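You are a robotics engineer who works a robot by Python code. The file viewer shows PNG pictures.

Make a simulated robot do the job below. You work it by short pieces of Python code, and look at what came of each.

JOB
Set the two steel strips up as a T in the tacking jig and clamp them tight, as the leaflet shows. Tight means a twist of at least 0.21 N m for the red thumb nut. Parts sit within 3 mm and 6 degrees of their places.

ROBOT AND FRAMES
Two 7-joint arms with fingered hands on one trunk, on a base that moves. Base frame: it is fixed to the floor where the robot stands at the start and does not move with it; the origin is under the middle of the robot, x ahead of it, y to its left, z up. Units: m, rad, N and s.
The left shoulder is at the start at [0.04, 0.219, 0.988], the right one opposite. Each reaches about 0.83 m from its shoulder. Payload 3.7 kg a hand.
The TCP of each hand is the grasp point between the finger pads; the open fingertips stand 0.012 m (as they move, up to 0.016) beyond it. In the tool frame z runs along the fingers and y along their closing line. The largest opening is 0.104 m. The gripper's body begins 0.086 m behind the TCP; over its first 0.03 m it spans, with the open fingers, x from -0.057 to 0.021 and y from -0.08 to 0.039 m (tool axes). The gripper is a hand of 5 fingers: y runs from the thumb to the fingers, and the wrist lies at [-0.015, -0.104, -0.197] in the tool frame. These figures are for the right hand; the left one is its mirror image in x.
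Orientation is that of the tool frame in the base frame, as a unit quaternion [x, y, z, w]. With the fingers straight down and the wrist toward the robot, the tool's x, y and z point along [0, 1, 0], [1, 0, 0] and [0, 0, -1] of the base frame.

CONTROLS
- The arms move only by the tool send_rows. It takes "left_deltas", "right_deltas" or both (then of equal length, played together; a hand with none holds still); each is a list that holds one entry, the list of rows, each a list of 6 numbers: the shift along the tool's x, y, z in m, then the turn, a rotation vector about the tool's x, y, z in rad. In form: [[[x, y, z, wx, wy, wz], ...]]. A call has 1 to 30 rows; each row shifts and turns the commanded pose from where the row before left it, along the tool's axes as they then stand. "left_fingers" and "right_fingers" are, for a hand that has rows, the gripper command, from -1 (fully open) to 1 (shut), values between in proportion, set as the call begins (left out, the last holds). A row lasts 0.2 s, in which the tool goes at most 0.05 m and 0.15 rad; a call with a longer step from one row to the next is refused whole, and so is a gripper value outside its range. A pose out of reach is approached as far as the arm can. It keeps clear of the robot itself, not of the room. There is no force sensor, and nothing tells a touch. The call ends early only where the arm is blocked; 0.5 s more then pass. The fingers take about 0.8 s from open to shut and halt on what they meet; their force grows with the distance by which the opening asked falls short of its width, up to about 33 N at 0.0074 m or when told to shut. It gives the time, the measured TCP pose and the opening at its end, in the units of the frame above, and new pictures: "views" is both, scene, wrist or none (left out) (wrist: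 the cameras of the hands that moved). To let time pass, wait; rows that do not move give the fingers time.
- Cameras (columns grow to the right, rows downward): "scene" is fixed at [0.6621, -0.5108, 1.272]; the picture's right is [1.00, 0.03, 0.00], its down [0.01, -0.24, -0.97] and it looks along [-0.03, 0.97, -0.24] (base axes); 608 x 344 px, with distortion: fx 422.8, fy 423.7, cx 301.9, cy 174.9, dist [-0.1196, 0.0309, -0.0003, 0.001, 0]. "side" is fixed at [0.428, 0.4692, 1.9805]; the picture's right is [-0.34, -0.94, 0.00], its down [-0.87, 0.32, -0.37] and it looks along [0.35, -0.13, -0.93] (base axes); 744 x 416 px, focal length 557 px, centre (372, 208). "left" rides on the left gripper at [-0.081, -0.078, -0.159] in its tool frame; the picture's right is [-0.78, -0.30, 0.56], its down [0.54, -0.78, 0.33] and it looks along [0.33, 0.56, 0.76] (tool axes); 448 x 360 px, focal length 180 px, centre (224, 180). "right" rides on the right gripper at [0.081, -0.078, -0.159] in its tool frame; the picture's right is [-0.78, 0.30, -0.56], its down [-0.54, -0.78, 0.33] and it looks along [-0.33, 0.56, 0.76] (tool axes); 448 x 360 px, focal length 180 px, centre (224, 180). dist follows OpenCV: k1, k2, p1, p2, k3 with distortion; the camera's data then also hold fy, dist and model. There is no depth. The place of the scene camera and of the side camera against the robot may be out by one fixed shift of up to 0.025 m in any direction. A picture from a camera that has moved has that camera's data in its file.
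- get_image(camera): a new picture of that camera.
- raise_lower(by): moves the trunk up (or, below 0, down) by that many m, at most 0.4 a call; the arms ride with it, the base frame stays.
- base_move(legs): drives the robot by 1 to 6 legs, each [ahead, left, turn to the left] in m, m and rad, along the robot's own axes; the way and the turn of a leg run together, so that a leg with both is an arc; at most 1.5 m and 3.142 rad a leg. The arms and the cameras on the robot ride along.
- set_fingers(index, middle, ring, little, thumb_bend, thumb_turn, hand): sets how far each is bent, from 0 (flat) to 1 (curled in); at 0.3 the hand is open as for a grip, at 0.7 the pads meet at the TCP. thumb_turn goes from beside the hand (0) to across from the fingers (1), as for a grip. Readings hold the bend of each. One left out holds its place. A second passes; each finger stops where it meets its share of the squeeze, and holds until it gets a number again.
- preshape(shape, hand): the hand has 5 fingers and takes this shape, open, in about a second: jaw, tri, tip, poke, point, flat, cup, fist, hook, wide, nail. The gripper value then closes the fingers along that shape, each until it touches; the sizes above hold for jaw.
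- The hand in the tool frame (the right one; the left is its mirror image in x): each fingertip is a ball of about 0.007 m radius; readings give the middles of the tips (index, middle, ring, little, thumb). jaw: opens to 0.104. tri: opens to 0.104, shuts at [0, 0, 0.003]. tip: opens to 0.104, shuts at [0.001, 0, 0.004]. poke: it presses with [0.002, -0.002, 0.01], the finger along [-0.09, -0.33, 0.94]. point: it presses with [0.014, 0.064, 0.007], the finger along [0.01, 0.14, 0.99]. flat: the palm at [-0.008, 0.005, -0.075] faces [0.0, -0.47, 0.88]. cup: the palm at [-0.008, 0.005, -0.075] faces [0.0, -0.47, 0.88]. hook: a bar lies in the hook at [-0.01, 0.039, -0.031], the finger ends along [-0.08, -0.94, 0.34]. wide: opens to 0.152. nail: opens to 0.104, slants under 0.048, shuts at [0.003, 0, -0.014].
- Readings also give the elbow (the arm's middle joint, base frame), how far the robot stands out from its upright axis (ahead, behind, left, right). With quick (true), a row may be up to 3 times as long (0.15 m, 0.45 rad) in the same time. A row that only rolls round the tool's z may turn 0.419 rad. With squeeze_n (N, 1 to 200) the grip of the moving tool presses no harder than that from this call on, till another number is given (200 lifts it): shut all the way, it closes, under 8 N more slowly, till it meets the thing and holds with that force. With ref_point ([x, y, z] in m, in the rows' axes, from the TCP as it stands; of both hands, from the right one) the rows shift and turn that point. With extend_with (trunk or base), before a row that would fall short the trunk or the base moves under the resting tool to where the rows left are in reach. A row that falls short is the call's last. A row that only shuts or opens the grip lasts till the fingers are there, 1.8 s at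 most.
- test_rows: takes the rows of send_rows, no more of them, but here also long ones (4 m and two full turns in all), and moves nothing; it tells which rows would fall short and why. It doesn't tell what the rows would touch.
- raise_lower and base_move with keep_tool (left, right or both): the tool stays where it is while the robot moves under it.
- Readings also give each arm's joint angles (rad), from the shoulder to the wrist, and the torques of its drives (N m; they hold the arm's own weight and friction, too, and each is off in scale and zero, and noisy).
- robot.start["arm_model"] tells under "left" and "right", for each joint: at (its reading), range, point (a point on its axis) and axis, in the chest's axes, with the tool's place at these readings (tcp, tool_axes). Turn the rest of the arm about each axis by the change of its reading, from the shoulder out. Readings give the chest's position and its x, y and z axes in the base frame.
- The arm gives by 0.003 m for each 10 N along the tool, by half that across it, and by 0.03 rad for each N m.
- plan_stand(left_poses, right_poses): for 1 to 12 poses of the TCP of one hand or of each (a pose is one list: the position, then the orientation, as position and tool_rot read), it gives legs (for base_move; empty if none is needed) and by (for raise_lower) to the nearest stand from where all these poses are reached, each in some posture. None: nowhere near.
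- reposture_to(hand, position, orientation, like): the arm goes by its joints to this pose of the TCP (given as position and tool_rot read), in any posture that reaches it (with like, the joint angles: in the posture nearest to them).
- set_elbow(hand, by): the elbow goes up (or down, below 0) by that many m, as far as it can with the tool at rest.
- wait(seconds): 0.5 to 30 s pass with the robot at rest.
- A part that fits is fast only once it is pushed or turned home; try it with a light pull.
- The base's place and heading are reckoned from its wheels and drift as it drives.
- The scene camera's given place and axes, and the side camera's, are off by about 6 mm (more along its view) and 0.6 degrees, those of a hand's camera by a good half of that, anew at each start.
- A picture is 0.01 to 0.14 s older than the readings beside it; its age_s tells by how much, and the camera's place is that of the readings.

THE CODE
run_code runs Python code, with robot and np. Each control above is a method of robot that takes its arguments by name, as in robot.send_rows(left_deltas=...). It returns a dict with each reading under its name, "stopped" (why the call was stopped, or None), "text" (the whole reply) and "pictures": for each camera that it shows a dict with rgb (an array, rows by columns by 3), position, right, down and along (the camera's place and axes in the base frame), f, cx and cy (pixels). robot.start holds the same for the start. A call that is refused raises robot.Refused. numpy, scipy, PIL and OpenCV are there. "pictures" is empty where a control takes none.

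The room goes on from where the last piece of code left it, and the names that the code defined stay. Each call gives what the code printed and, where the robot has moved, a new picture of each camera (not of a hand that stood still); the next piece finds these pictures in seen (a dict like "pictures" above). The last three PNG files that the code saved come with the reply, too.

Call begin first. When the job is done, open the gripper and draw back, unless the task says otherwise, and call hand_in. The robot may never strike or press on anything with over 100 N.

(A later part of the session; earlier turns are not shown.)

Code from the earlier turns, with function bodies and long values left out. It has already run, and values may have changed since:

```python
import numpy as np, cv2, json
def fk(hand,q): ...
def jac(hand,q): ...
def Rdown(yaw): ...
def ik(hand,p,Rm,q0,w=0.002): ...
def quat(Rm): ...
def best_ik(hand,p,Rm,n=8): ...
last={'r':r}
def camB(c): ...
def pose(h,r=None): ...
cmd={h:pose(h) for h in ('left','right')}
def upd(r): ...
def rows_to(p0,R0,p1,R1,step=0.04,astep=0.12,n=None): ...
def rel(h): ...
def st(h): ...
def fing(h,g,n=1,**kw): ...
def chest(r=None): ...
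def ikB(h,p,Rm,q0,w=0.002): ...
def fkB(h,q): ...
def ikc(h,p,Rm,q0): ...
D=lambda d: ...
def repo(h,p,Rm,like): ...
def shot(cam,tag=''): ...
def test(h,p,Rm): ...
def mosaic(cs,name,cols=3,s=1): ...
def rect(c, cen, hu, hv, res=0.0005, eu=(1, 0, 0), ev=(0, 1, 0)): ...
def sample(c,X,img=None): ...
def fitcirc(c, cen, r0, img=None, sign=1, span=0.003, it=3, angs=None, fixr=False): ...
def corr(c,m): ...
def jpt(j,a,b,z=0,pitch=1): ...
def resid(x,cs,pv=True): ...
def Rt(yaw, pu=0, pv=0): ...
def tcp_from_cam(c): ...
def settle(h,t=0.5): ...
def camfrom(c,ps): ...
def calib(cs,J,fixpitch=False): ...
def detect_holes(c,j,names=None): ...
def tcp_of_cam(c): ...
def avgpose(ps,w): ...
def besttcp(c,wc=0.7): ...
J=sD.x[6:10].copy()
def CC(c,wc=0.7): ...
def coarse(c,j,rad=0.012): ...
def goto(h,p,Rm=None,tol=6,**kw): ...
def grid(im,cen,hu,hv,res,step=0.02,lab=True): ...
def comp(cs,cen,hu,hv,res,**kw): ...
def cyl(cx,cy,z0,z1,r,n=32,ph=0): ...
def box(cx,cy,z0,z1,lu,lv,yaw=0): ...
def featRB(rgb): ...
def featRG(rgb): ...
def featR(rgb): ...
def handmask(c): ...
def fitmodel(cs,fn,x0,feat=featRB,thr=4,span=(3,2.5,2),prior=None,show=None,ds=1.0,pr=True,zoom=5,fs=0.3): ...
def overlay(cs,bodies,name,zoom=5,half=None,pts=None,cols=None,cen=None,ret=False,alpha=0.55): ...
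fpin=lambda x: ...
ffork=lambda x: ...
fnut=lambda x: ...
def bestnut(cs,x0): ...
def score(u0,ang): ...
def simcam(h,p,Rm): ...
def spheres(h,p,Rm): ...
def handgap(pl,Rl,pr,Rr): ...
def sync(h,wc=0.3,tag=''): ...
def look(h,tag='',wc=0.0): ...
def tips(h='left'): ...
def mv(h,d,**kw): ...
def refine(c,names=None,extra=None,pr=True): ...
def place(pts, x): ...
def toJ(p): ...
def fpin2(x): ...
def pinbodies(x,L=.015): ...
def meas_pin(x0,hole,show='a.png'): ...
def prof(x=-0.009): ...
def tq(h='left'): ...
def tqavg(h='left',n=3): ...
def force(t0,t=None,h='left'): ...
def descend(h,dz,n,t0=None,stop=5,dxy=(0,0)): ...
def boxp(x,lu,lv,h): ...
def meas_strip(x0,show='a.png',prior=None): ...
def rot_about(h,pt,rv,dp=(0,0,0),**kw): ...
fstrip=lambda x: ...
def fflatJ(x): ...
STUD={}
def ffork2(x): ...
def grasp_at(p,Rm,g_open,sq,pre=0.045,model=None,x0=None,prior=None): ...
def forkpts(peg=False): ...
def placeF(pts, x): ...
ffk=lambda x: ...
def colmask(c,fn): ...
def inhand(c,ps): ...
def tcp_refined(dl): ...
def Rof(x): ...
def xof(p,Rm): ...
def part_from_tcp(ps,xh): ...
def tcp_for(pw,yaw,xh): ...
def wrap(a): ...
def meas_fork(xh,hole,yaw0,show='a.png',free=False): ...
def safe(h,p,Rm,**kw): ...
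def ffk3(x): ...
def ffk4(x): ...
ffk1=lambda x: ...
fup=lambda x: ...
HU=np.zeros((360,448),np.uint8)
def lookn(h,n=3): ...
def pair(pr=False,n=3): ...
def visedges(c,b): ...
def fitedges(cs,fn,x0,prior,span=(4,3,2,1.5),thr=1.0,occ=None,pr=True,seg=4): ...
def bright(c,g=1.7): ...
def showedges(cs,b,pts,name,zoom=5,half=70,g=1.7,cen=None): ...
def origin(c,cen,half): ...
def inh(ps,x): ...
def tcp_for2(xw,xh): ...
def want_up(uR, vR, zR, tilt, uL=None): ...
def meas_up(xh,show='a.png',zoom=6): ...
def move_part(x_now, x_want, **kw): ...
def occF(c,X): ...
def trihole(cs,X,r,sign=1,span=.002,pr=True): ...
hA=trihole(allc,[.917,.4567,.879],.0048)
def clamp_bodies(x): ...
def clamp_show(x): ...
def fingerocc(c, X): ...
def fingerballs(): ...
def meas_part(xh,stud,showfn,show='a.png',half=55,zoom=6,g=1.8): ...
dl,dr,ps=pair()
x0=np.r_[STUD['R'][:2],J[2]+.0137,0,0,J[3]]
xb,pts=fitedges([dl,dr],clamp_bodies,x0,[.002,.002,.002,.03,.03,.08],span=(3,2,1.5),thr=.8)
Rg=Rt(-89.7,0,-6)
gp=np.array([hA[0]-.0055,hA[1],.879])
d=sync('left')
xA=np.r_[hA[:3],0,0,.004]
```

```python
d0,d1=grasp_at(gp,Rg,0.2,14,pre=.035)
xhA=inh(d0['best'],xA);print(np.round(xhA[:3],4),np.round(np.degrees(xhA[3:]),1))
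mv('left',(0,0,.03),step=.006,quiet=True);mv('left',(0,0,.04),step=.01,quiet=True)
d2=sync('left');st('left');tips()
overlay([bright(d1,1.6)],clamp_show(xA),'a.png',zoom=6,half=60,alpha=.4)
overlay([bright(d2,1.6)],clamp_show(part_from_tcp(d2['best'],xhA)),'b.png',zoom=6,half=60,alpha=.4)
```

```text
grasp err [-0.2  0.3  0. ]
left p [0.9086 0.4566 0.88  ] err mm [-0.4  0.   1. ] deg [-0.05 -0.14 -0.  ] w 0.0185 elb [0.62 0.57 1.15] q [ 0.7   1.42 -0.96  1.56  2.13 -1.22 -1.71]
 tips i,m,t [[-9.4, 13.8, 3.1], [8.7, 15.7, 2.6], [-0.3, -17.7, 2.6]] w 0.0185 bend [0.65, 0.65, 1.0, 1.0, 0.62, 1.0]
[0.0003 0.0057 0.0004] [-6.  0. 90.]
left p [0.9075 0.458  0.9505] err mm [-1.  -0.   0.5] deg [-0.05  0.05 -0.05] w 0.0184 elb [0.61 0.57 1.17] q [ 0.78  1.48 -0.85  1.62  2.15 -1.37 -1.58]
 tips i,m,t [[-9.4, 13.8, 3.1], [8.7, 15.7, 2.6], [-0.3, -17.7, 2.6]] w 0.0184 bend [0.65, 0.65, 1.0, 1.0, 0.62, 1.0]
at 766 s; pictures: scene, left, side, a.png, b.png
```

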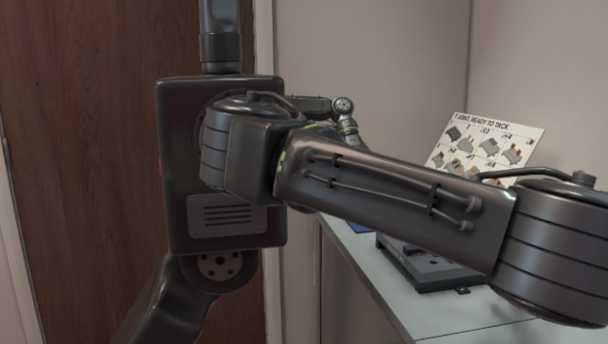

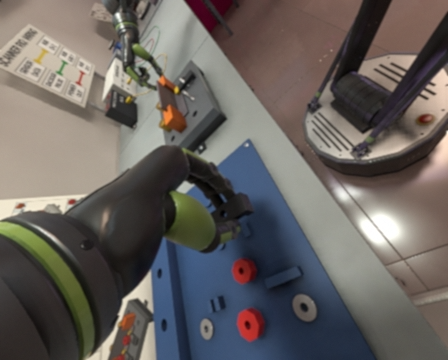

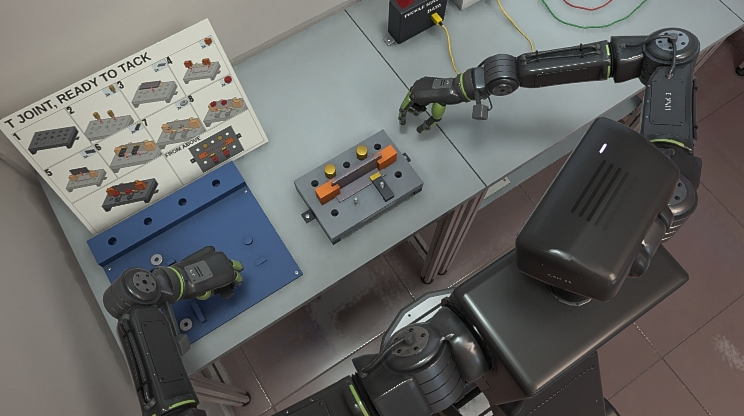

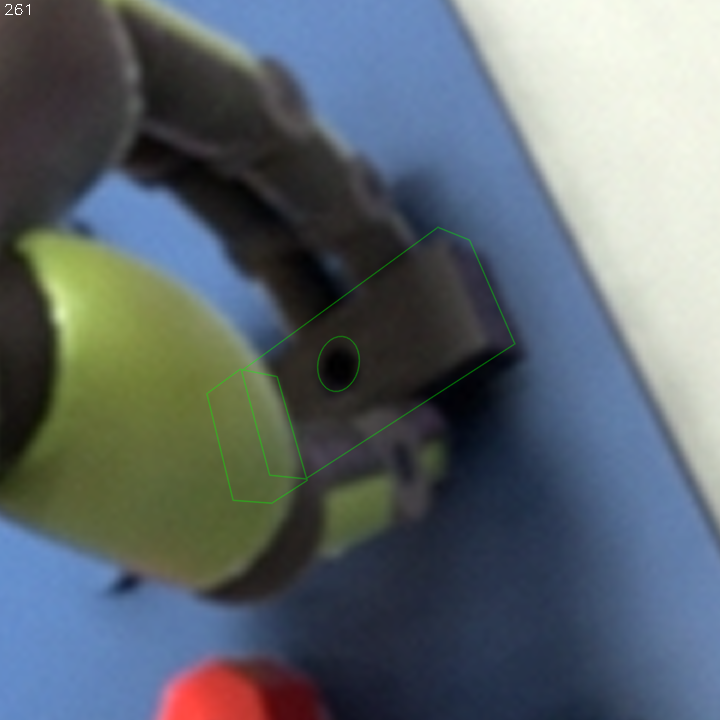

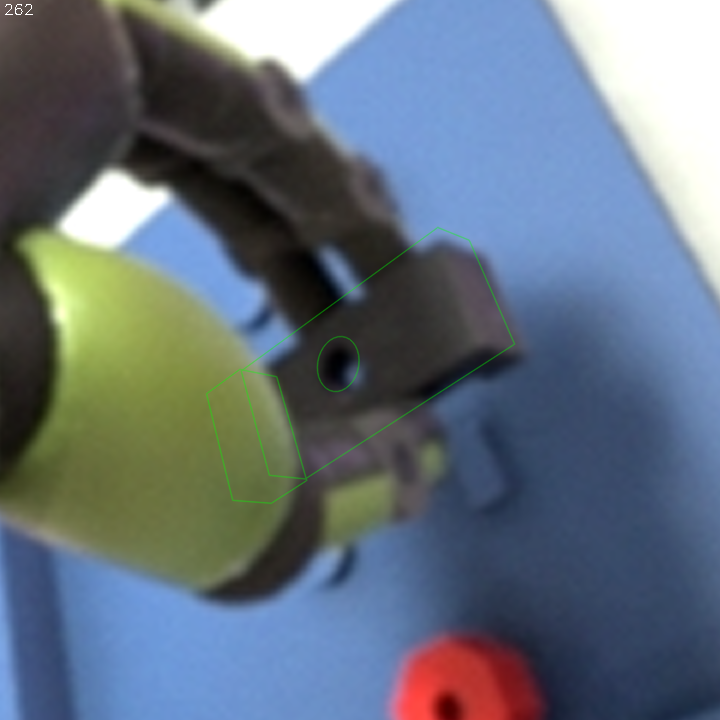

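```python
safe('left',[cmd['left'][0][0],cmd['left'][0][1],1.0],Rg,quiet=True)
print(handgap(jpt(J,-.05,0,.09),Rt(-25,0,0),*cmd['right']))
safe('left',jpt(J,-.053,.032,.095),Rg,quiet=True)
P1=pair()
safe('left',jpt(J,-.05,0,.09),Rt(-25,0,0),quiet=True)
P2=pair()
safe('left',jpt(J,-.053,.032,.075),Rg,quiet=True)
P3=pair()
FT=fingerballs()
IH=[]
for dl,dr,ps in (P1,P2,P3):
    a=inhand(dl,ps);a['mask']=HU;IH.append(a);b=inhand(dr,ps);IH.append(b)
xh1=xhA.copy();xh1[0]=-.0018
xh,pts=fitedges(IH,clamp_bodies,xh1,[.002,.002,.002,.04,.06,.08],span=(2.5,2,1.5),occ=fingerocc,thr=.8)
print(np.round(xh[:3],4),np.round(np.degrees(xh[3:]),1))
overlay([bright(c,1.8) for c in IH],clamp_show(xh),'a.png',zoom=5,half=50,alpha=.4,cols=3)
```

```text
0.14036359051471858
n 118 med 0.4
[-0.0012  0.0063 -0.0001] [-6.8  2.3 89.1]
at 776 s; pictures: scene, left, side, a.png
```

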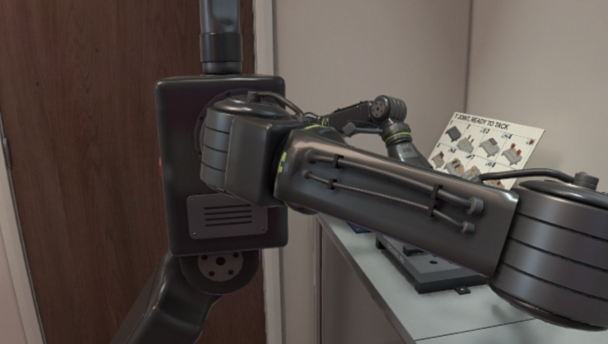

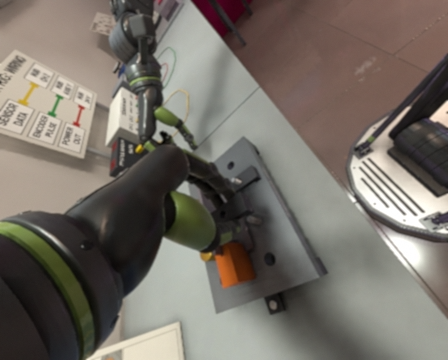

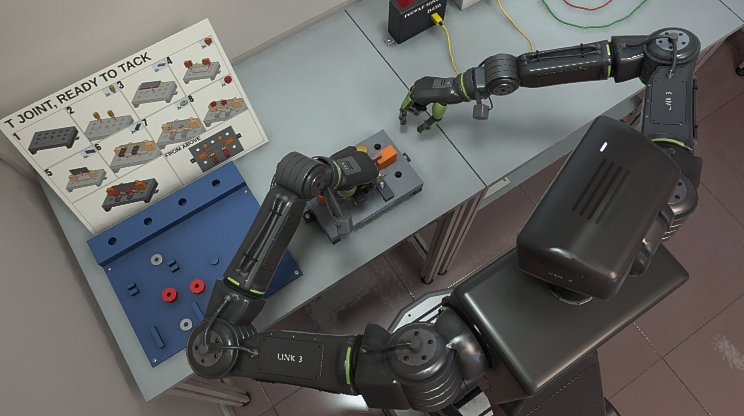

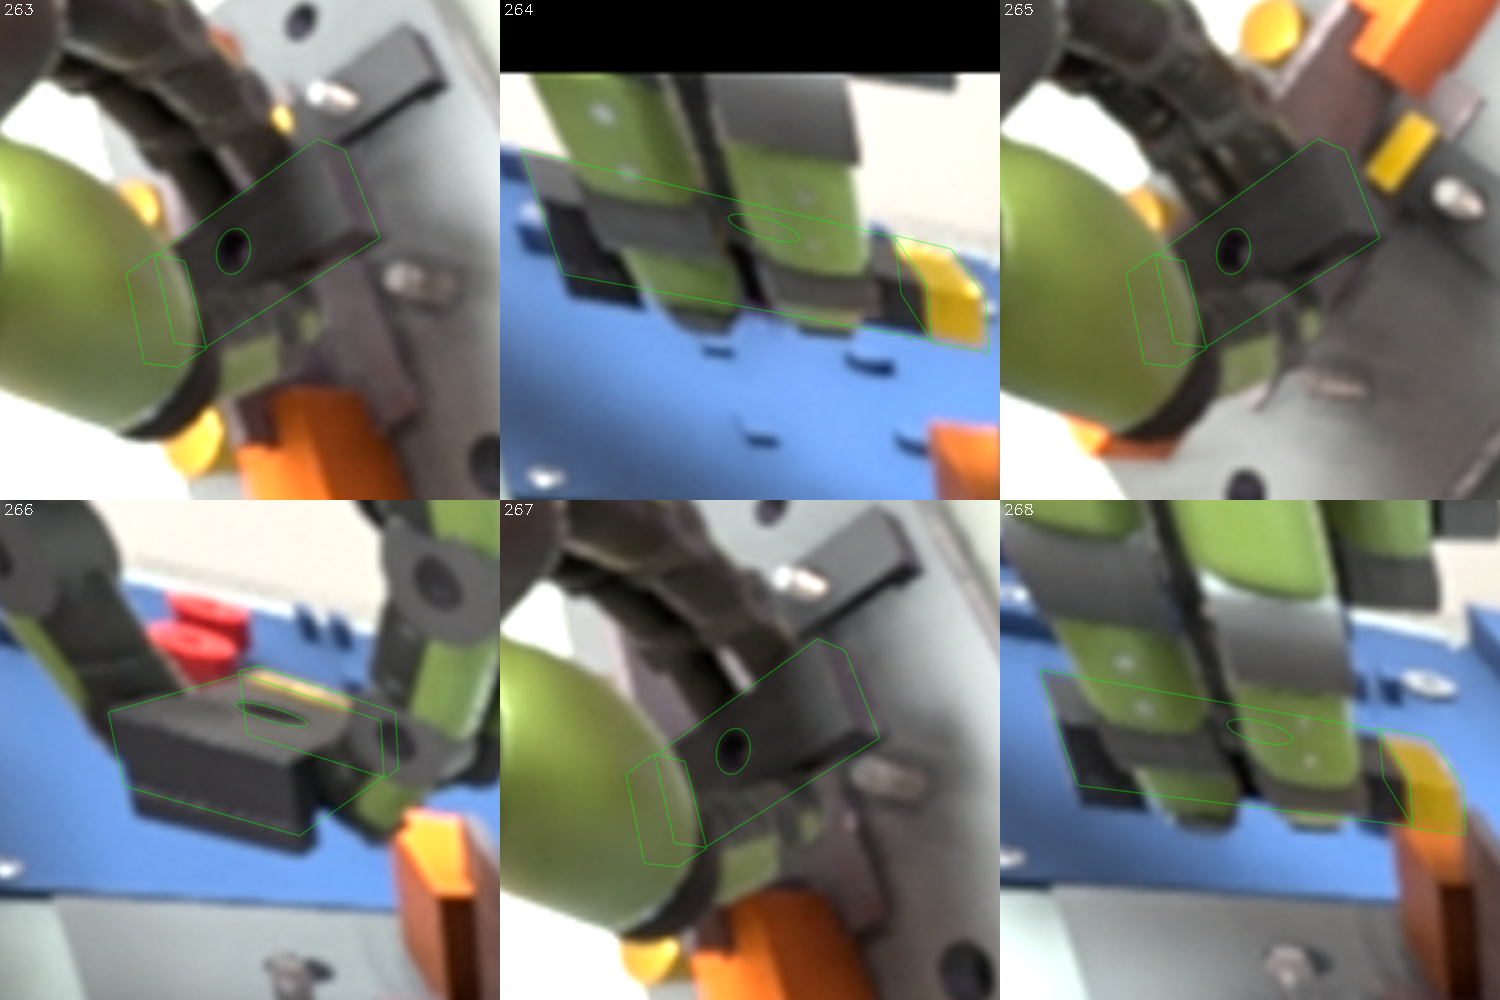

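```python
pw,Rw=tcp_for(STUD['L']+[0,0,.035],J[3],xh)
safe('left',pw,Rw,step=.01)
xc,ps=meas_part(xh,'L',clamp_show)
move_part(xc,np.r_[STUD['L']+[0,0,.0135],0,0,J[3]],step=.003,astep=.02,quiet=True)
xc,ps=meas_part(xh,'L',clamp_show,show='b.png')
```

```text
left p [0.9236 0.1448 0.9674] err mm [ 0.9 -1.9  0.4] deg [0.07 0.24 0.05] w 0.0182 elb [0.76 0.49 1.09] q [ 1.03  0.89 -1.01  2.08  1.57 -1.18 -0.55]
part [ 1.7 -1.2 63.2] deg [0.1 0.2 0.1] tcp vs cmd [ 1.7 -1.2  0.2]
part [ 1.1 -0.1 40.7] deg [0.1 0.1 0.1] tcp vs cmd [ 2.8 -1.3 -0.6]
at 780 s; pictures: scene, left, side, a.png, b.png
```

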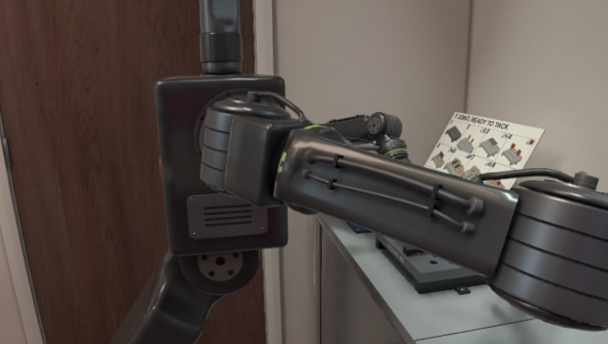

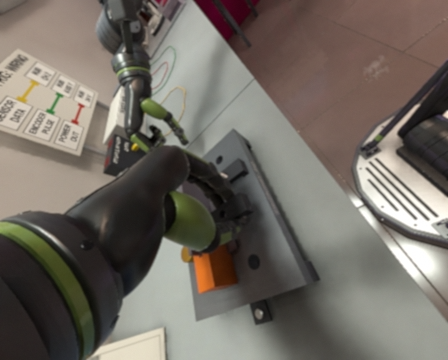

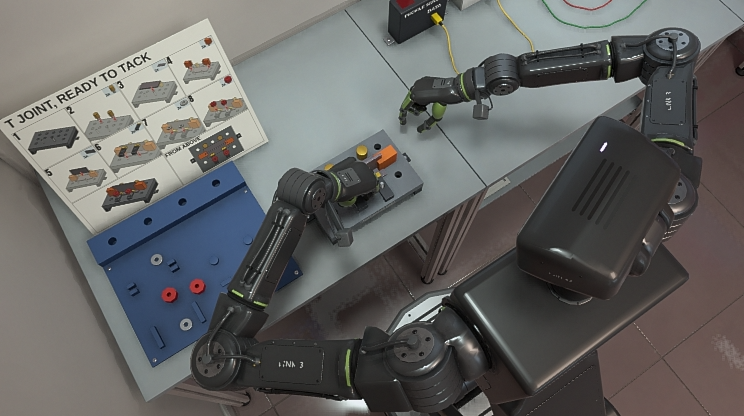

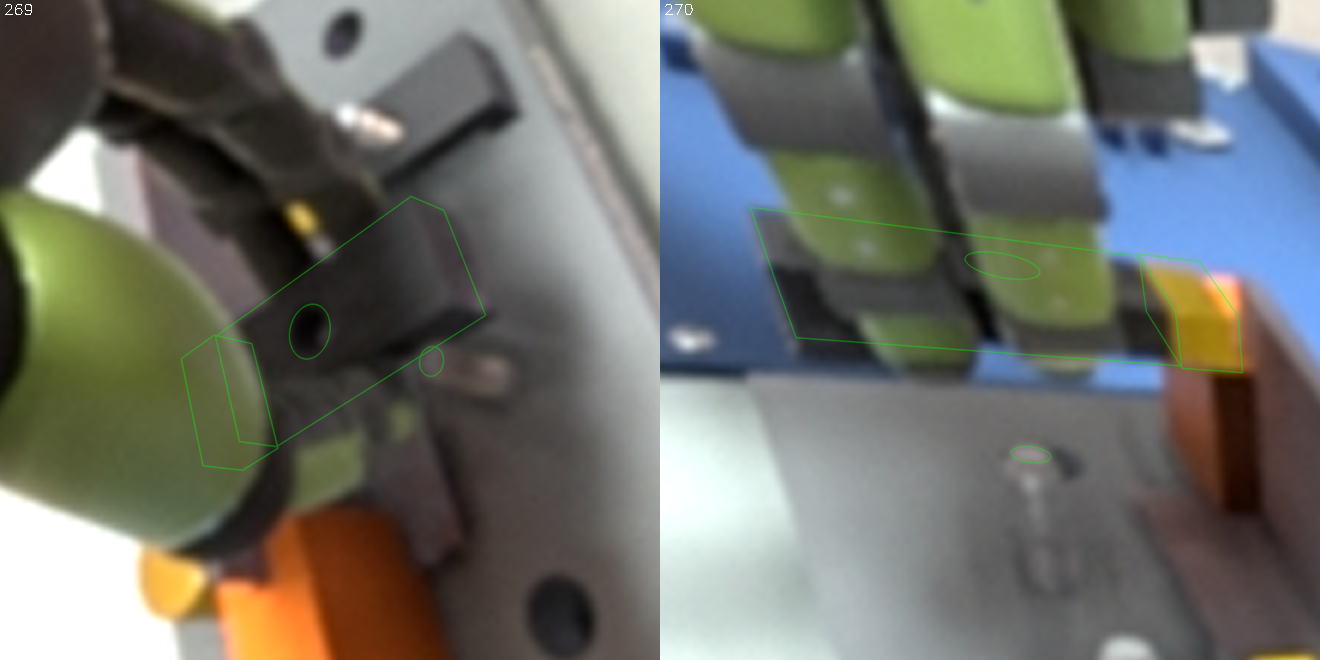

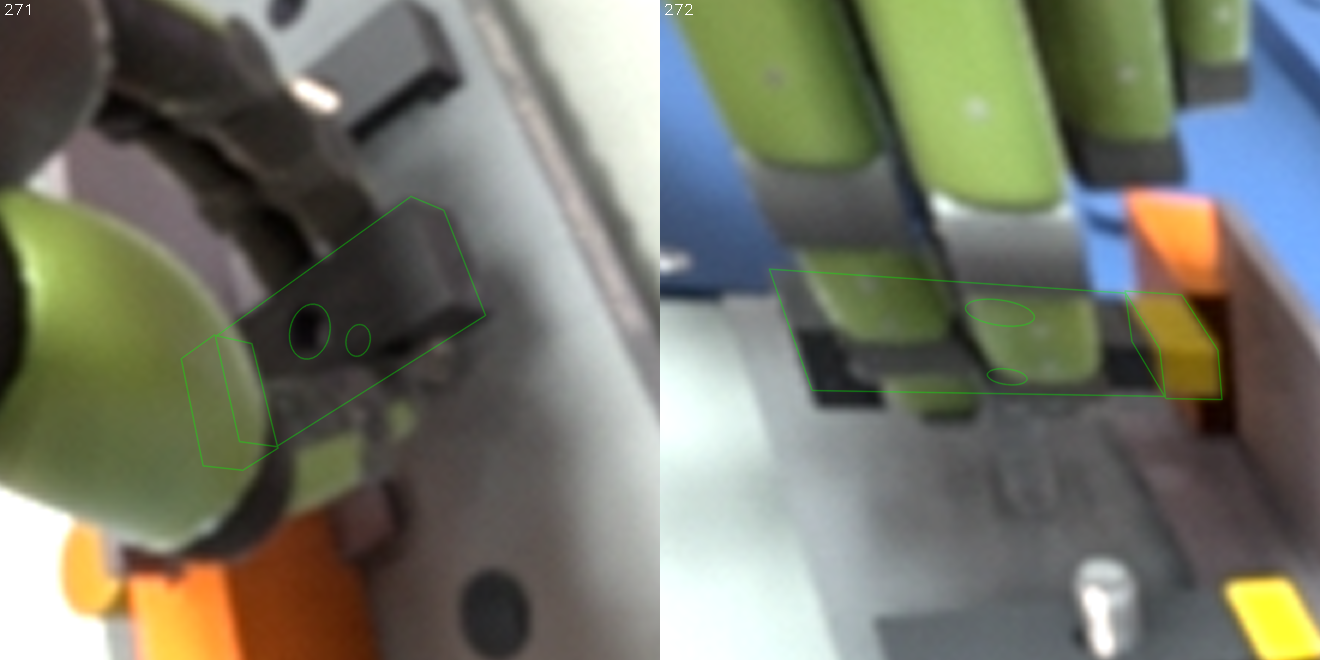

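```python
mv('left',(-.0012,0,0),step=.002,quiet=True)
xc,ps=meas_part(xh,'L',clamp_show,show=None)
t0=tqavg()
hit=descend('left',.002,8,t0,stop=3.5)
xc,ps=meas_part(xh,'L',clamp_show)
```

```text
part [ 0.1  0.3 40.4] deg [0.1 0.1 0.1] tcp vs cmd [ 3.1 -0.9 -1. ]
  cmd z 0.9433 meas z 0.9406 err [ 2.1 -0.  -2.7] F [-0.3  0.2  0.3]
  cmd z 0.9413 meas z 0.9404 err [ 1.9 -0.5 -0.9] F [-0.2  0.3  0.5]
  cmd z 0.9393 meas z 0.9381 err [ 1.4 -0.7 -1.2] F [-0.4  0.6  0.7]
  cmd z 0.9373 meas z 0.9368 err [ 0.9 -1.8 -0.5] F [-0.3  0.4  0.4]
  cmd z 0.9353 meas z 0.9337 err [ 0.5 -0.2 -1.6] F [-0.3  0.4  0.4]
  cmd z 0.9333 meas z 0.9325 err [ 2.  -0.6 -0.8] F [-0.3  0.2  0.2]
  cmd z 0.9313 meas z 0.9304 err [ 2.  -0.4 -0.9] F [-0.1  0.6  0.8]
  cmd z 0.9293 meas z 0.9291 err [ 1.6 -1.8 -0.2] F [-0.2  0.6  0.5]
part [-0.4  0.  24.2] deg [0.1 0.2 0.1] tcp vs cmd [ 2.5 -1.2 -1.1]
at 787 s; pictures: scene, left, side, a.png
```

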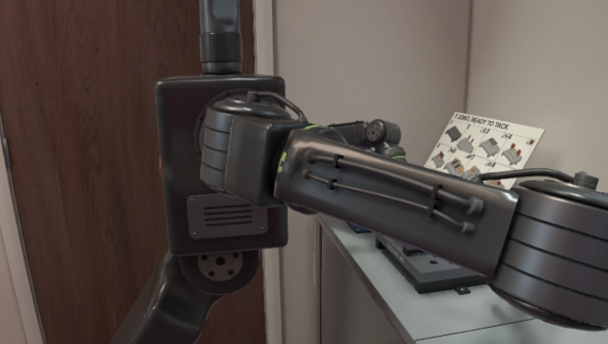

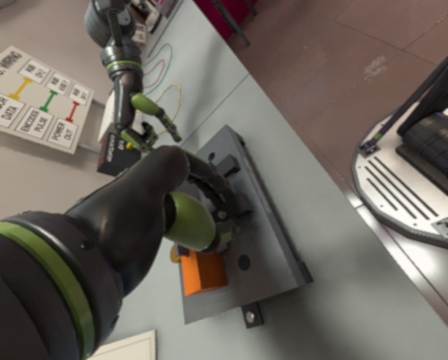

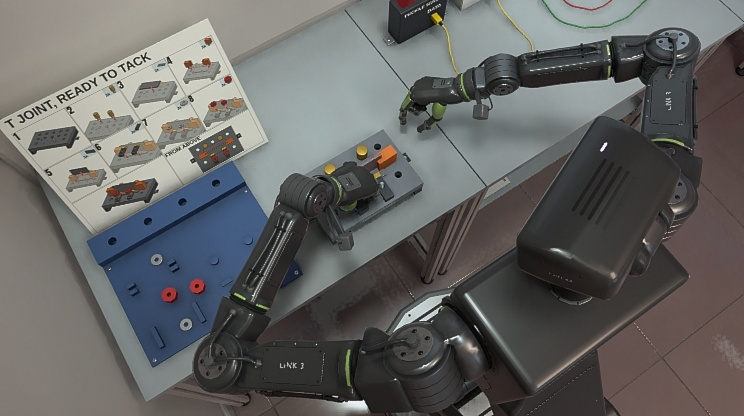

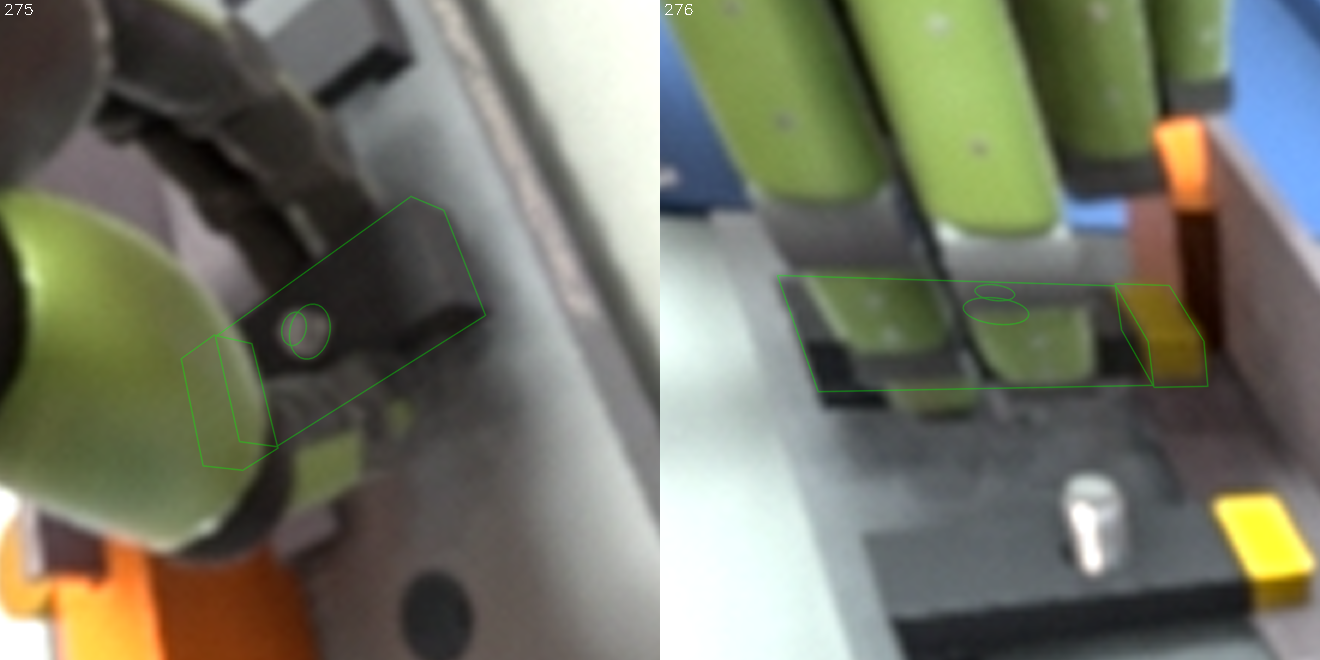

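```python
hit=descend('left',.002,7,t0,stop=3.0)
xc,ps=meas_part(xh,'L',clamp_show)
```

```text
cmd z 0.9273 meas z 0.9265 err [ 1.1 -1.2 -0.8] F [-0.1  0.1  0.3]
  cmd z 0.9253 meas z 0.9239 err [ 2.9 -0.6 -1.4] F [-0.   0.3  0.1]
  cmd z 0.9233 meas z 0.9222 err [ 2.4  0.2 -1.1] F [-0.3  0.5  0.5]
  cmd z 0.9213 meas z 0.9201 err [ 2.6 -0.6 -1.2] F [ 0.2  0.  -0.6]
  cmd z 0.9193 meas z 0.9203 err [ 2.2 -0.6  1. ] F [0.  0.2 0.4]
  cmd z 0.9173 meas z 0.9174 err [ 2.6 -1.2  0.1] F [0.1 0.7 3. ]
part [ 0.1  0.3 13.8] deg [0.1 0.2 0.1] tcp vs cmd [ 3.  -0.9  0.5]
at 791 s; pictures: scene, left, side, a.png
```

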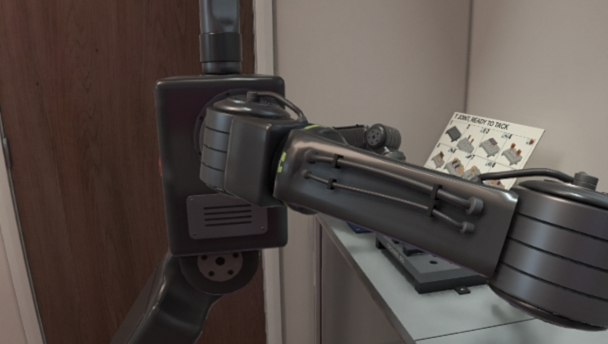

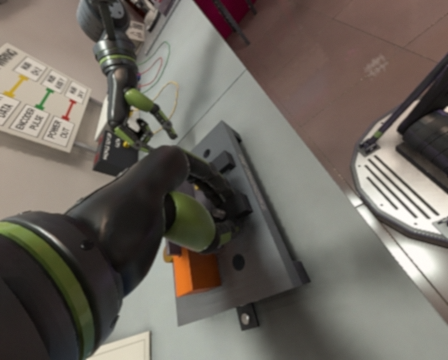

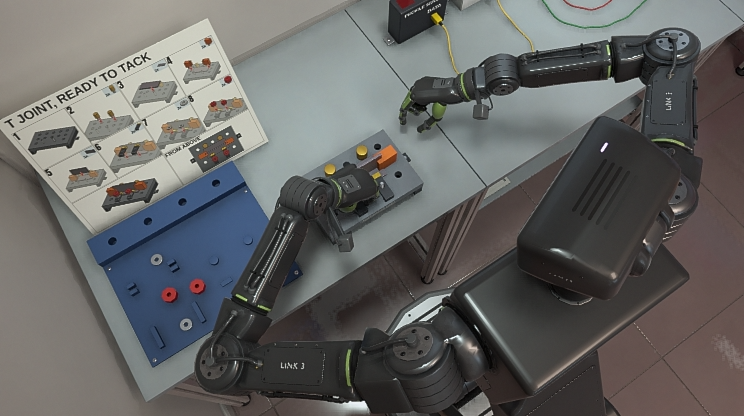

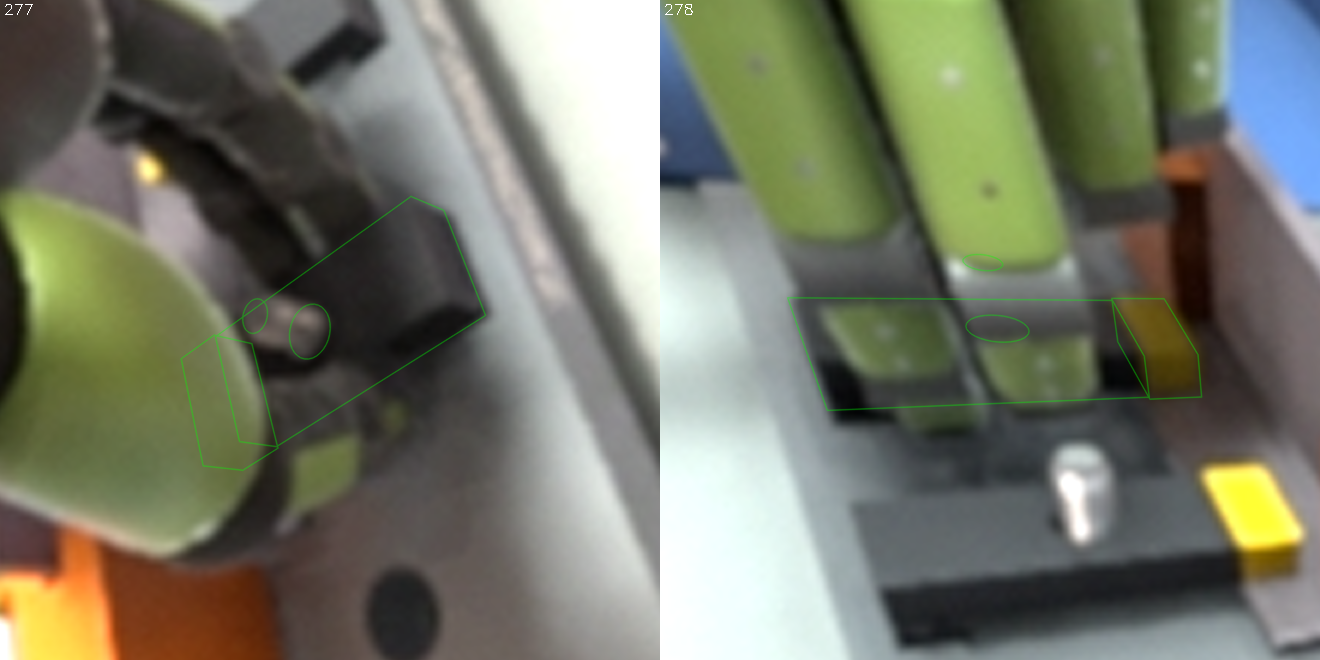

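```python
fing('left',0.35,n=3); fing('left',0.2,n=2)
mv('left',(0,0,.02),step=.004,quiet=True); mv('left',(0,0,.03),step=.008,quiet=True)
goto('left',jpt(J,-.053,.032,.09),cmd['left'][1],quiet=True)
goto('left',jpt(J,-.02,.0,.10),Rt(-90,0,-6),quiet=True)
dl,dr,ps=pair()
XC={}
def clampcheck(cs,show='a.png'):
    B=[]
    for k in 'LR':
        x0=XC.get(k,np.r_[STUD[k][:2],J[2]+.014,0,0,J[3]])
        xb,pts=fitedges(cs,clamp_bodies,x0,[.002,.002,.002,.03,.03,.08],span=(3,2,1.5),thr=.8,pr=False)
        print(k,np.round(toJ(xb[:3])*1000,1),np.round(np.degrees(xb[3:]-[0,0,J[3]]),1));B+=clamp_show(xb);XC[k]=xb
    if show: overlay([bright(c,1.6) for c in cs],B,show,zoom=5,half=70,alpha=.4)
clampcheck([dl,dr])
```

```text
L [-47.4  31.1  14.7] [ 1.5 -0.7 -0.6]
R [-49.5 -33.   14.6] [ 1.1 -0.8 -1.5]
at 799 s; pictures: scene, left, side, a.png
```

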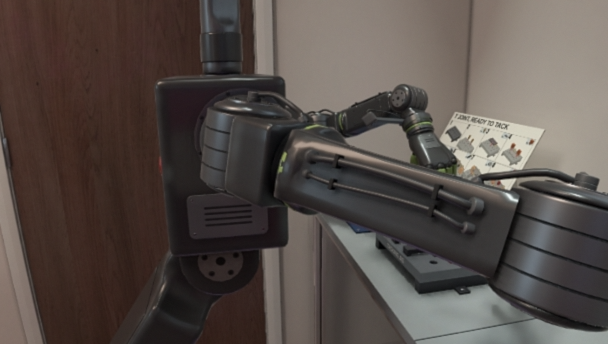

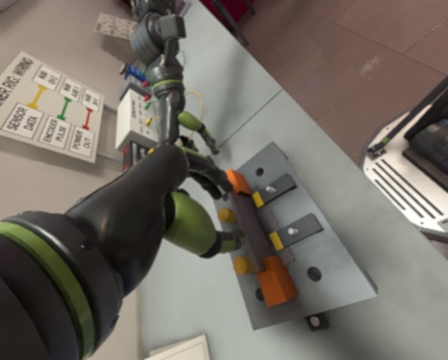

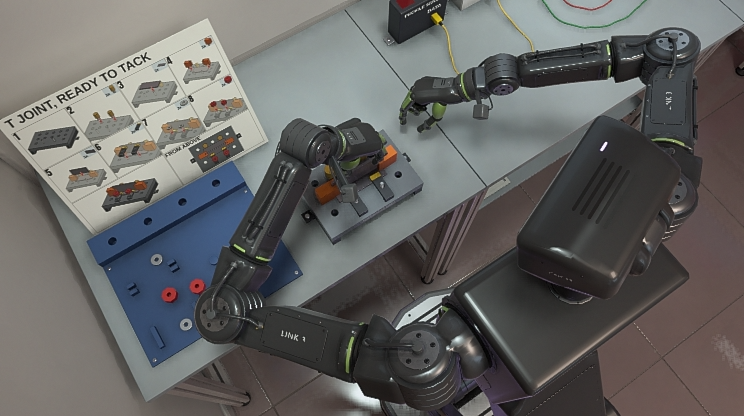

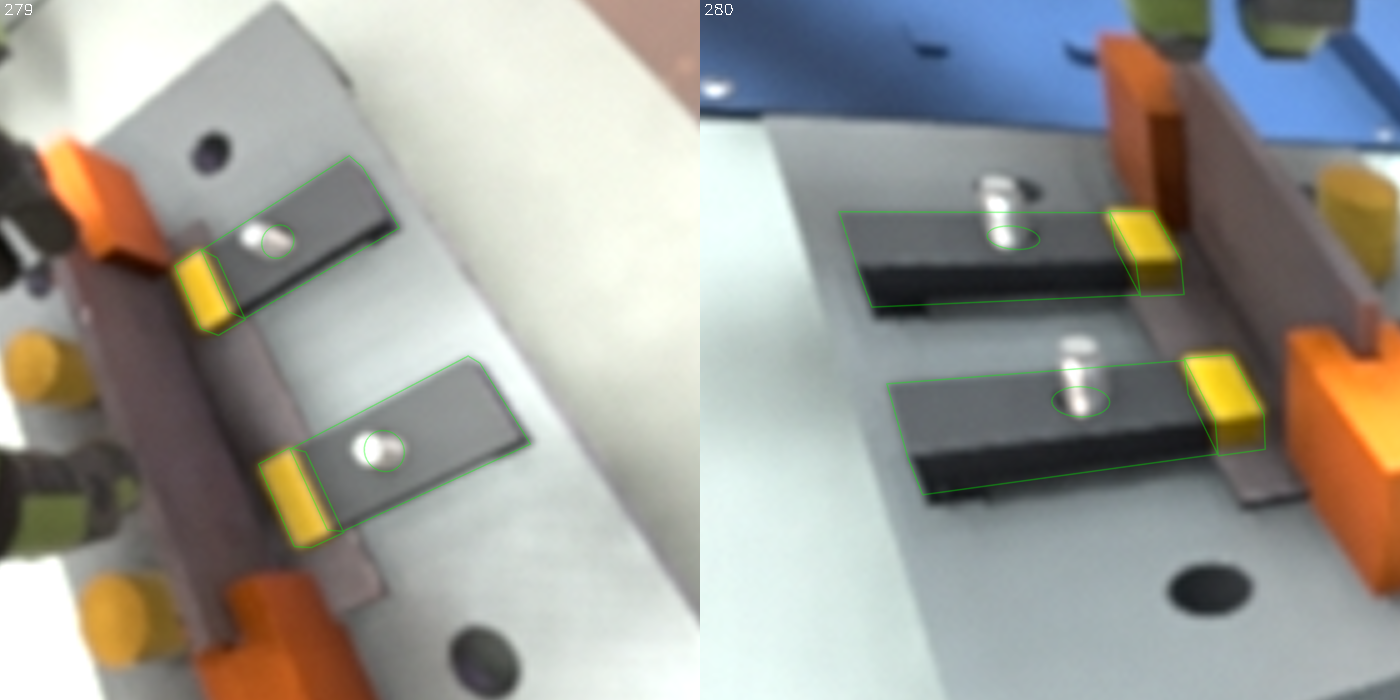

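```python
qn=np.array(last['r']['left_joint angles'])
W1=np.array([0.9065,0.5646,0.869]);W2=np.array([1.061,0.555,0.869])
for nm,w in (('w1',W1),('w2',W2),('n1',[.9733,.563,.8885]),('n2',[.9588,.5086,.8885])):
    for yaw in (-110,-90,-60,-30,0,30):
        q,e=ikc('left',[w[0],w[1],.862],D(yaw),np.array([0.7,1.42,-0.96,1.56,2.13,-1.22,-1.71]))
        p,Rm,pts=fkB('left',q)
        print(nm,yaw,round(e,4),np.round(q,2),'elb',np.round(pts[3],2),'wr',np.round(pts[5],2))
print(chest()[0])
```

```text
w1 -110 0.0 [ 1.09  1.18 -1.3   0.86  2.04 -1.75 -2.28] elb [0.7  0.54 1.13] wr [0.96 0.66 1.06]
w1 -90 0.0 [ 0.79  1.26 -0.92  0.99  2.05 -1.61 -1.97] elb [0.66 0.55 1.12] wr [0.92 0.67 1.06]
w1 -60 0.0 [ 0.05  1.28 -0.08  1.25  1.95 -1.34 -1.46] elb [0.6  0.56 1.1 ] wr [0.87 0.66 1.06]
w1 -30 0.0 [ 0.91  1.64 -1.41  1.52  2.31 -0.65 -1.11] elb [0.57 0.57 1.2 ] wr [0.82 0.63 1.06]
w1 0 0.0 [ 0.43  1.75 -1.05  1.77  1.53 -0.3   0.13] elb [0.56 0.57 1.23] wr [0.8  0.58 1.06]
w1 30 0.0001 [-0.77  2.4  -0.52  1.93  2.77  0.43  0.01] elb [0.74 0.48 1.34] wr [0.81 0.53 1.06]
w2 -110 0.0545 [ 1.28  0.65 -0.71  0.13  1.26 -1.83 -2.47] elb [0.82 0.44 1.13] wr [1.06 0.61 1.08]
w2 -90 0.0379 [ 1.27  0.7  -0.84  0.13  1.54 -1.71 -2.19] elb [0.82 0.45 1.13] wr [1.04 0.63 1.07]
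w2 -60 0.0021 [ 1.19  0.75 -0.59  0.18  1.46 -1.52 -1.77] elb [0.8  0.46 1.12] wr [1.02 0.65 1.06]
w2 -30 0.0 [ 0.72  1.   -0.49  0.95  1.55 -1.15 -0.93] elb [0.7  0.52 1.07] wr [0.98 0.62 1.06]
w2 0 0.0 [ 0.62  1.15 -0.63  1.28  1.26 -0.86 -0.05] elb [0.67 0.54 1.09] wr [0.96 0.57 1.06]
w2 30 0.0 [ 0.8   1.19 -0.95  1.43  0.84 -0.96  0.88] elb [0.67 0.54 1.11] wr [0.96 0.52 1.06]
n1 -110 0.0044 [ 1.24  0.77 -1.1   0.16  1.65 -1.91 -2.54] elb [0.8  0.47 1.12] wr [1.02 0.65 1.06]
n1 -90 0.0001 [ 1.11  0.98 -1.09  0.53  1.93 -1.72 -2.08] elb [0.75 0.51 1.11] wr [0.99 0.67 1.06]
n1 -60 0.0 [ 0.64  1.15 -0.55  0.97  1.87 -1.4  -1.49] elb [0.67 0.54 1.09] wr [0.93 0.66 1.06]
n1 -30 0.0 [ 0.15  1.21 -0.13  1.32  1.7  -1.05 -0.86] elb [0.61 0.55 1.08] wr [0.89 0.63 1.06]
n1 0 0.0 [ 0.27  1.51 -0.63  1.59  1.44 -0.56  0.09] elb [0.59 0.57 1.16] wr [0.87 0.58 1.06]
n1 30 0.0002 [-0.93  2.52 -0.4   1.74  2.76  0.31  0.19] elb [0.79 0.45 1.33] wr [0.88 0.52 1.06]
n2 -110 0.0 [ 1.15  1.04 -1.31  0.86  2.02 -1.71 -2.15] elb [0.73 0.52 1.12] wr [1.01 0.6  1.06]
n2 -90 0.0 [ 0.92  1.14 -1.    1.01  2.01 -1.55 -1.82] elb [0.69 0.54 1.11] wr [0.97 0.61 1.06]
n2 -60 0.0 [ 0.37  1.2  -0.36  1.3   1.85 -1.29 -1.29] elb [0.63 0.55 1.08] wr [0.92 0.61 1.06]
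n2 -30 0.0 [-0.06  1.27 -0.04  1.58  1.64 -0.92 -0.66] elb [0.58 0.56 1.09] wr [0.88 0.57 1.06]
n2 0 0.0 [ 0.33  1.55 -0.75  1.8   1.15 -0.55  0.47] elb [0.59 0.57 1.18] wr [0.85 0.52 1.06]
n2 30 0.0129 [-0.9   2.57 -0.38  1.91  2.86  0.43  0.11] elb [0.79 0.44 1.34] wr [0.86 0.48 1.06]
[0.5345 0.0378 1.1901]
at 799 s; pictures: none, as the robot has not moved
```

```python
safe('left',jpt(J,-.075,-.01,.085),Rt(-10,0,0),quiet=True)
print(handgap(*cmd['left'],*cmd['right']))
upd(robot.preshape(shape='nail',hand='left'))
ims=[]
for g in (0.35,0.55):
    fing('left',g,n=5);tips()
    print(np.round(np.array(last['r']['left_fingertips'])*1000,1).tolist())
    dl,dr,ps=pair()
    t=np.array(last['r']['left_fingertips'])
    B=[ps[0]+(ps[1]@t[i])+0.007*np.array([[np.cos(a)*np.cos(b),np.sin(a)*np.cos(b),np.sin(b)] for a in np.linspace(0,6.28,16) for b in np.linspace(-1.5,1.5,9)]) for i in (0,4)]
    ims+=overlay([bright(dl,1.6),bright(dr,1.6)],B,'a.png',zoom=6,half=60,alpha=.4,ret=True)
mosaic(ims,'a.png',2)
```

```text
0.12652117974832022
 tips i,m,t [[-2.5, 24.1, -14.6], [8.7, -3.3, -48.0], [-2.3, -25.2, -15.5]] w 0.0344 bend [0.68, 0.93, 0.95, 0.96, 0.48, 1.0]
[[-2.5, 24.1, -14.6], [8.7, -3.3, -48.0], [25.0, -7.3, -55.6], [36.1, -8.1, -62.1], [-2.3, -25.2, -15.5]]
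 tips i,m,t [[-3.3, 19.7, -12.5], [9.3, -3.7, -47.3], [-1.5, -20.3, -15.1]] w 0.0231 bend [0.71, 0.93, 0.95, 0.96, 0.5, 1.0]
[[-3.3, 19.7, -12.5], [9.3, -3.7, -47.3], [25.1, -7.6, -55.2], [35.7, -8.6, -61.3], [-1.5, -20.3, -15.1]]
at 808 s; pictures: scene, left, side, a.png
```

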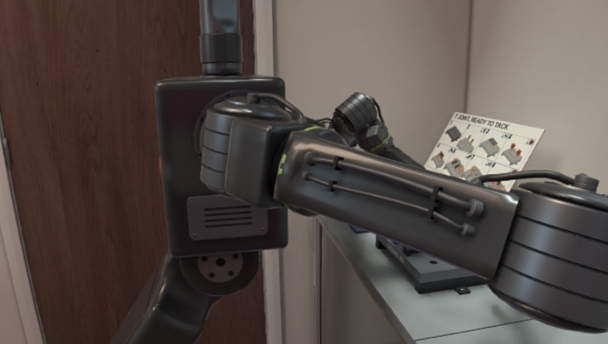

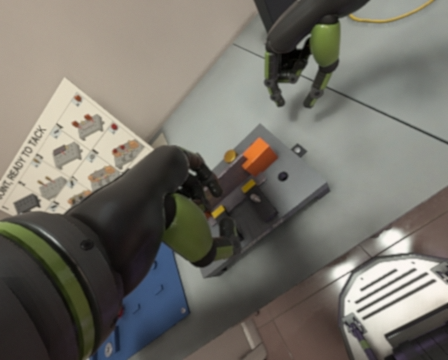

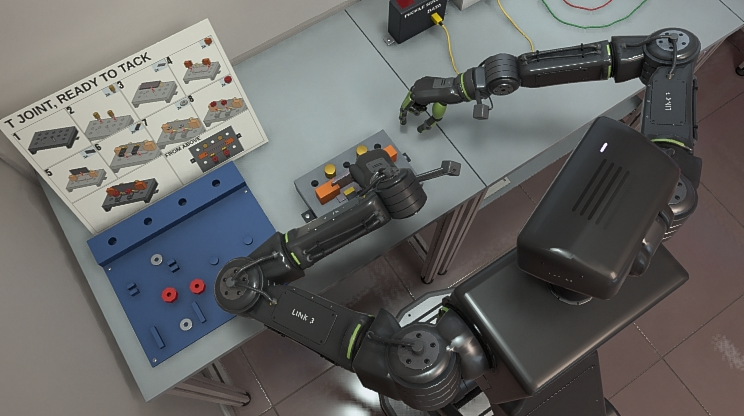

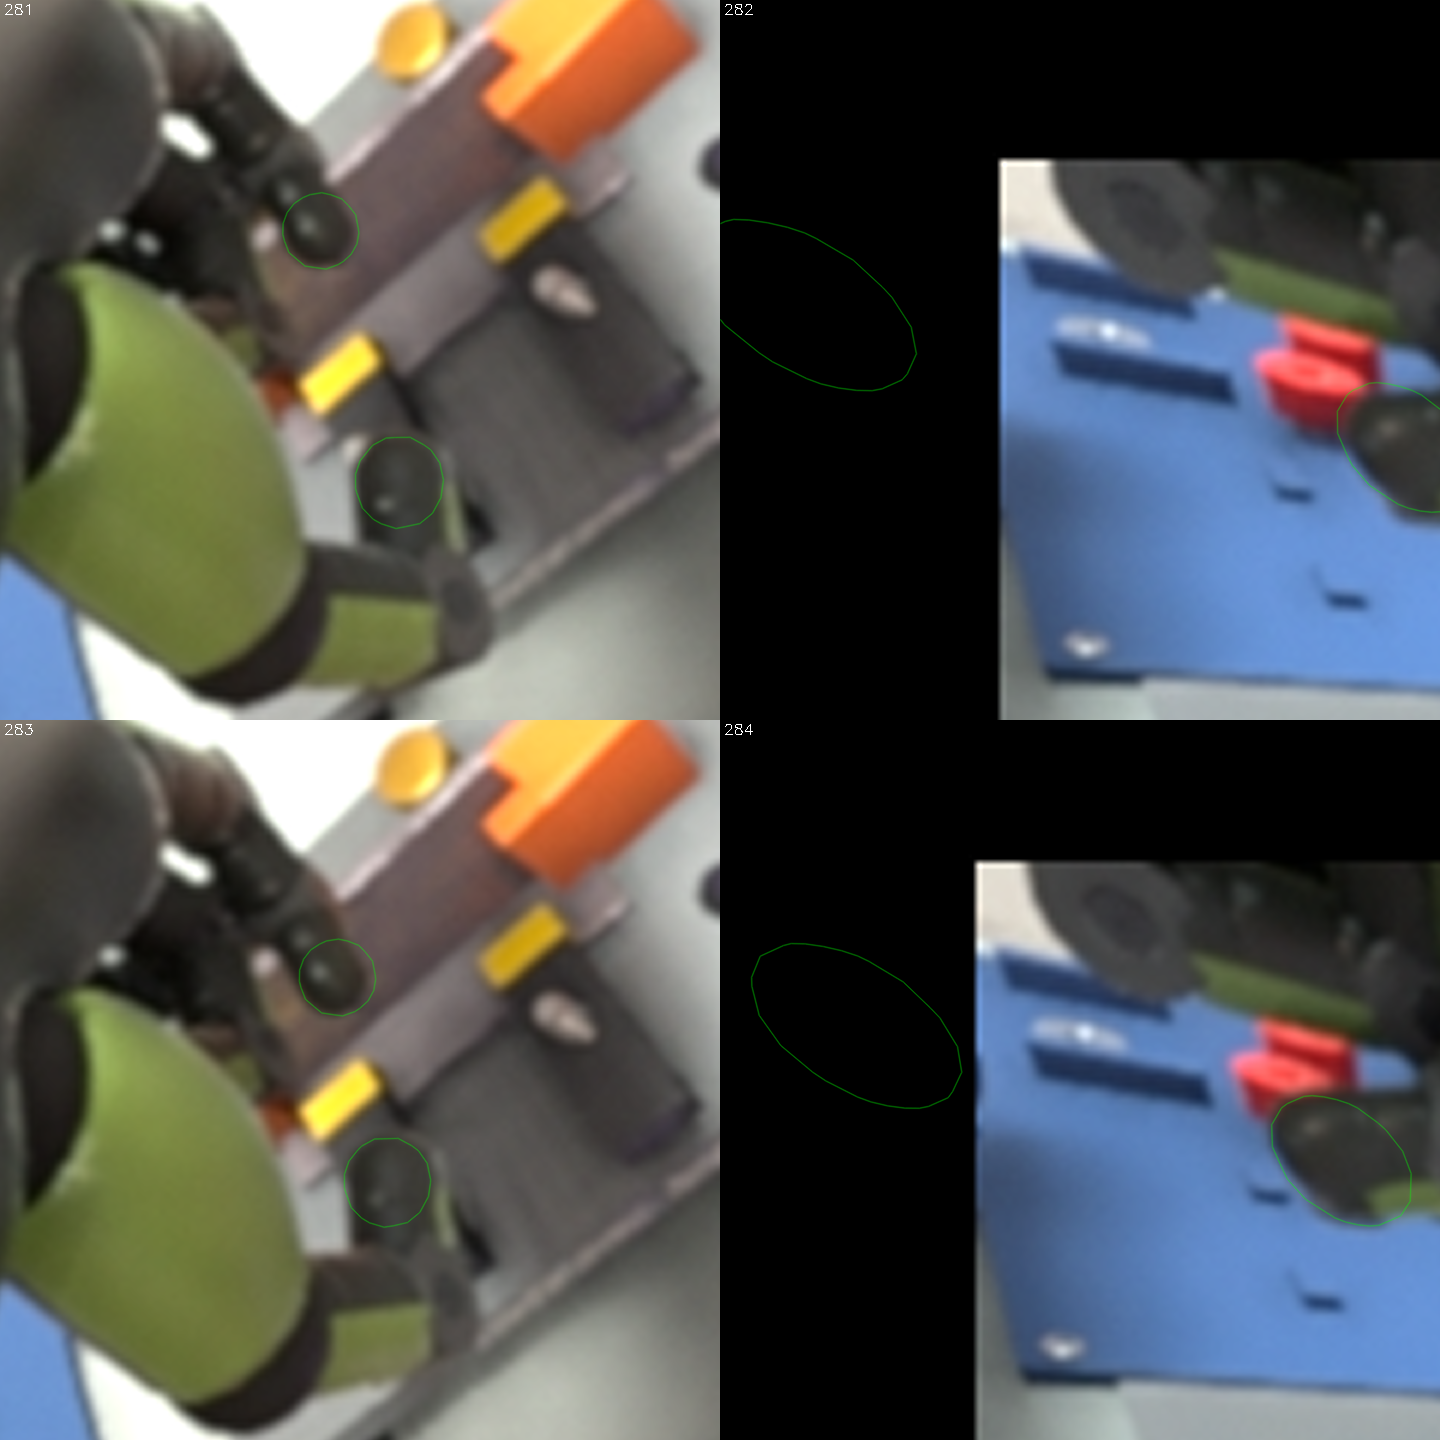

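```python
safe('left',jpt(J,-.025,-.01,.064),Rt(-20,0,0),quiet=True,step=.01)
ims=[]
def balls(ps,idx=(0,4)):
    t=np.array(last['r']['left_fingertips'])
    return [ps[0]+(ps[1]@t[i])+0.007*np.array([[np.cos(a)*np.cos(b),np.sin(a)*np.cos(b),np.sin(b)] for a in np.linspace(0,6.28,16) for b in np.linspace(-1.5,1.5,9)]) for i in idx]
for g in (0.35,0.55):
    fing('left',g,n=5);tips()
    dl,dr,ps=pair()
    z=ps[0][2]+.0145-.007
    ln=[np.array([ps[0]+ps[1]@[0,-.07,-.0145+.007],ps[0]+ps[1]@[0,.07,-.0145+.007]])]
    ims+=overlay([bright(dr,2.2)],balls(ps)+ln,'a.png',zoom=7,half=100,alpha=.4,ret=True)
    ims[-1]=ims[-1][350:1000]
mosaic(ims,'a.png',1)
```

```text
tips i,m,t [[-2.0, 23.2, -12.4], [9.3, -3.7, -47.3], [-2.1, -25.5, -14.3]] w 0.0329 bend [0.68, 0.93, 0.95, 0.96, 0.5, 1.0]
 tips i,m,t [[-3.1, 18.7, -13.6], [9.3, -3.7, -47.3], [-2.1, -19.3, -15.4]] w 0.0233 bend [0.72, 0.93, 0.95, 0.96, 0.5, 1.0]
at 814 s; pictures: scene, left, side, a.png
```

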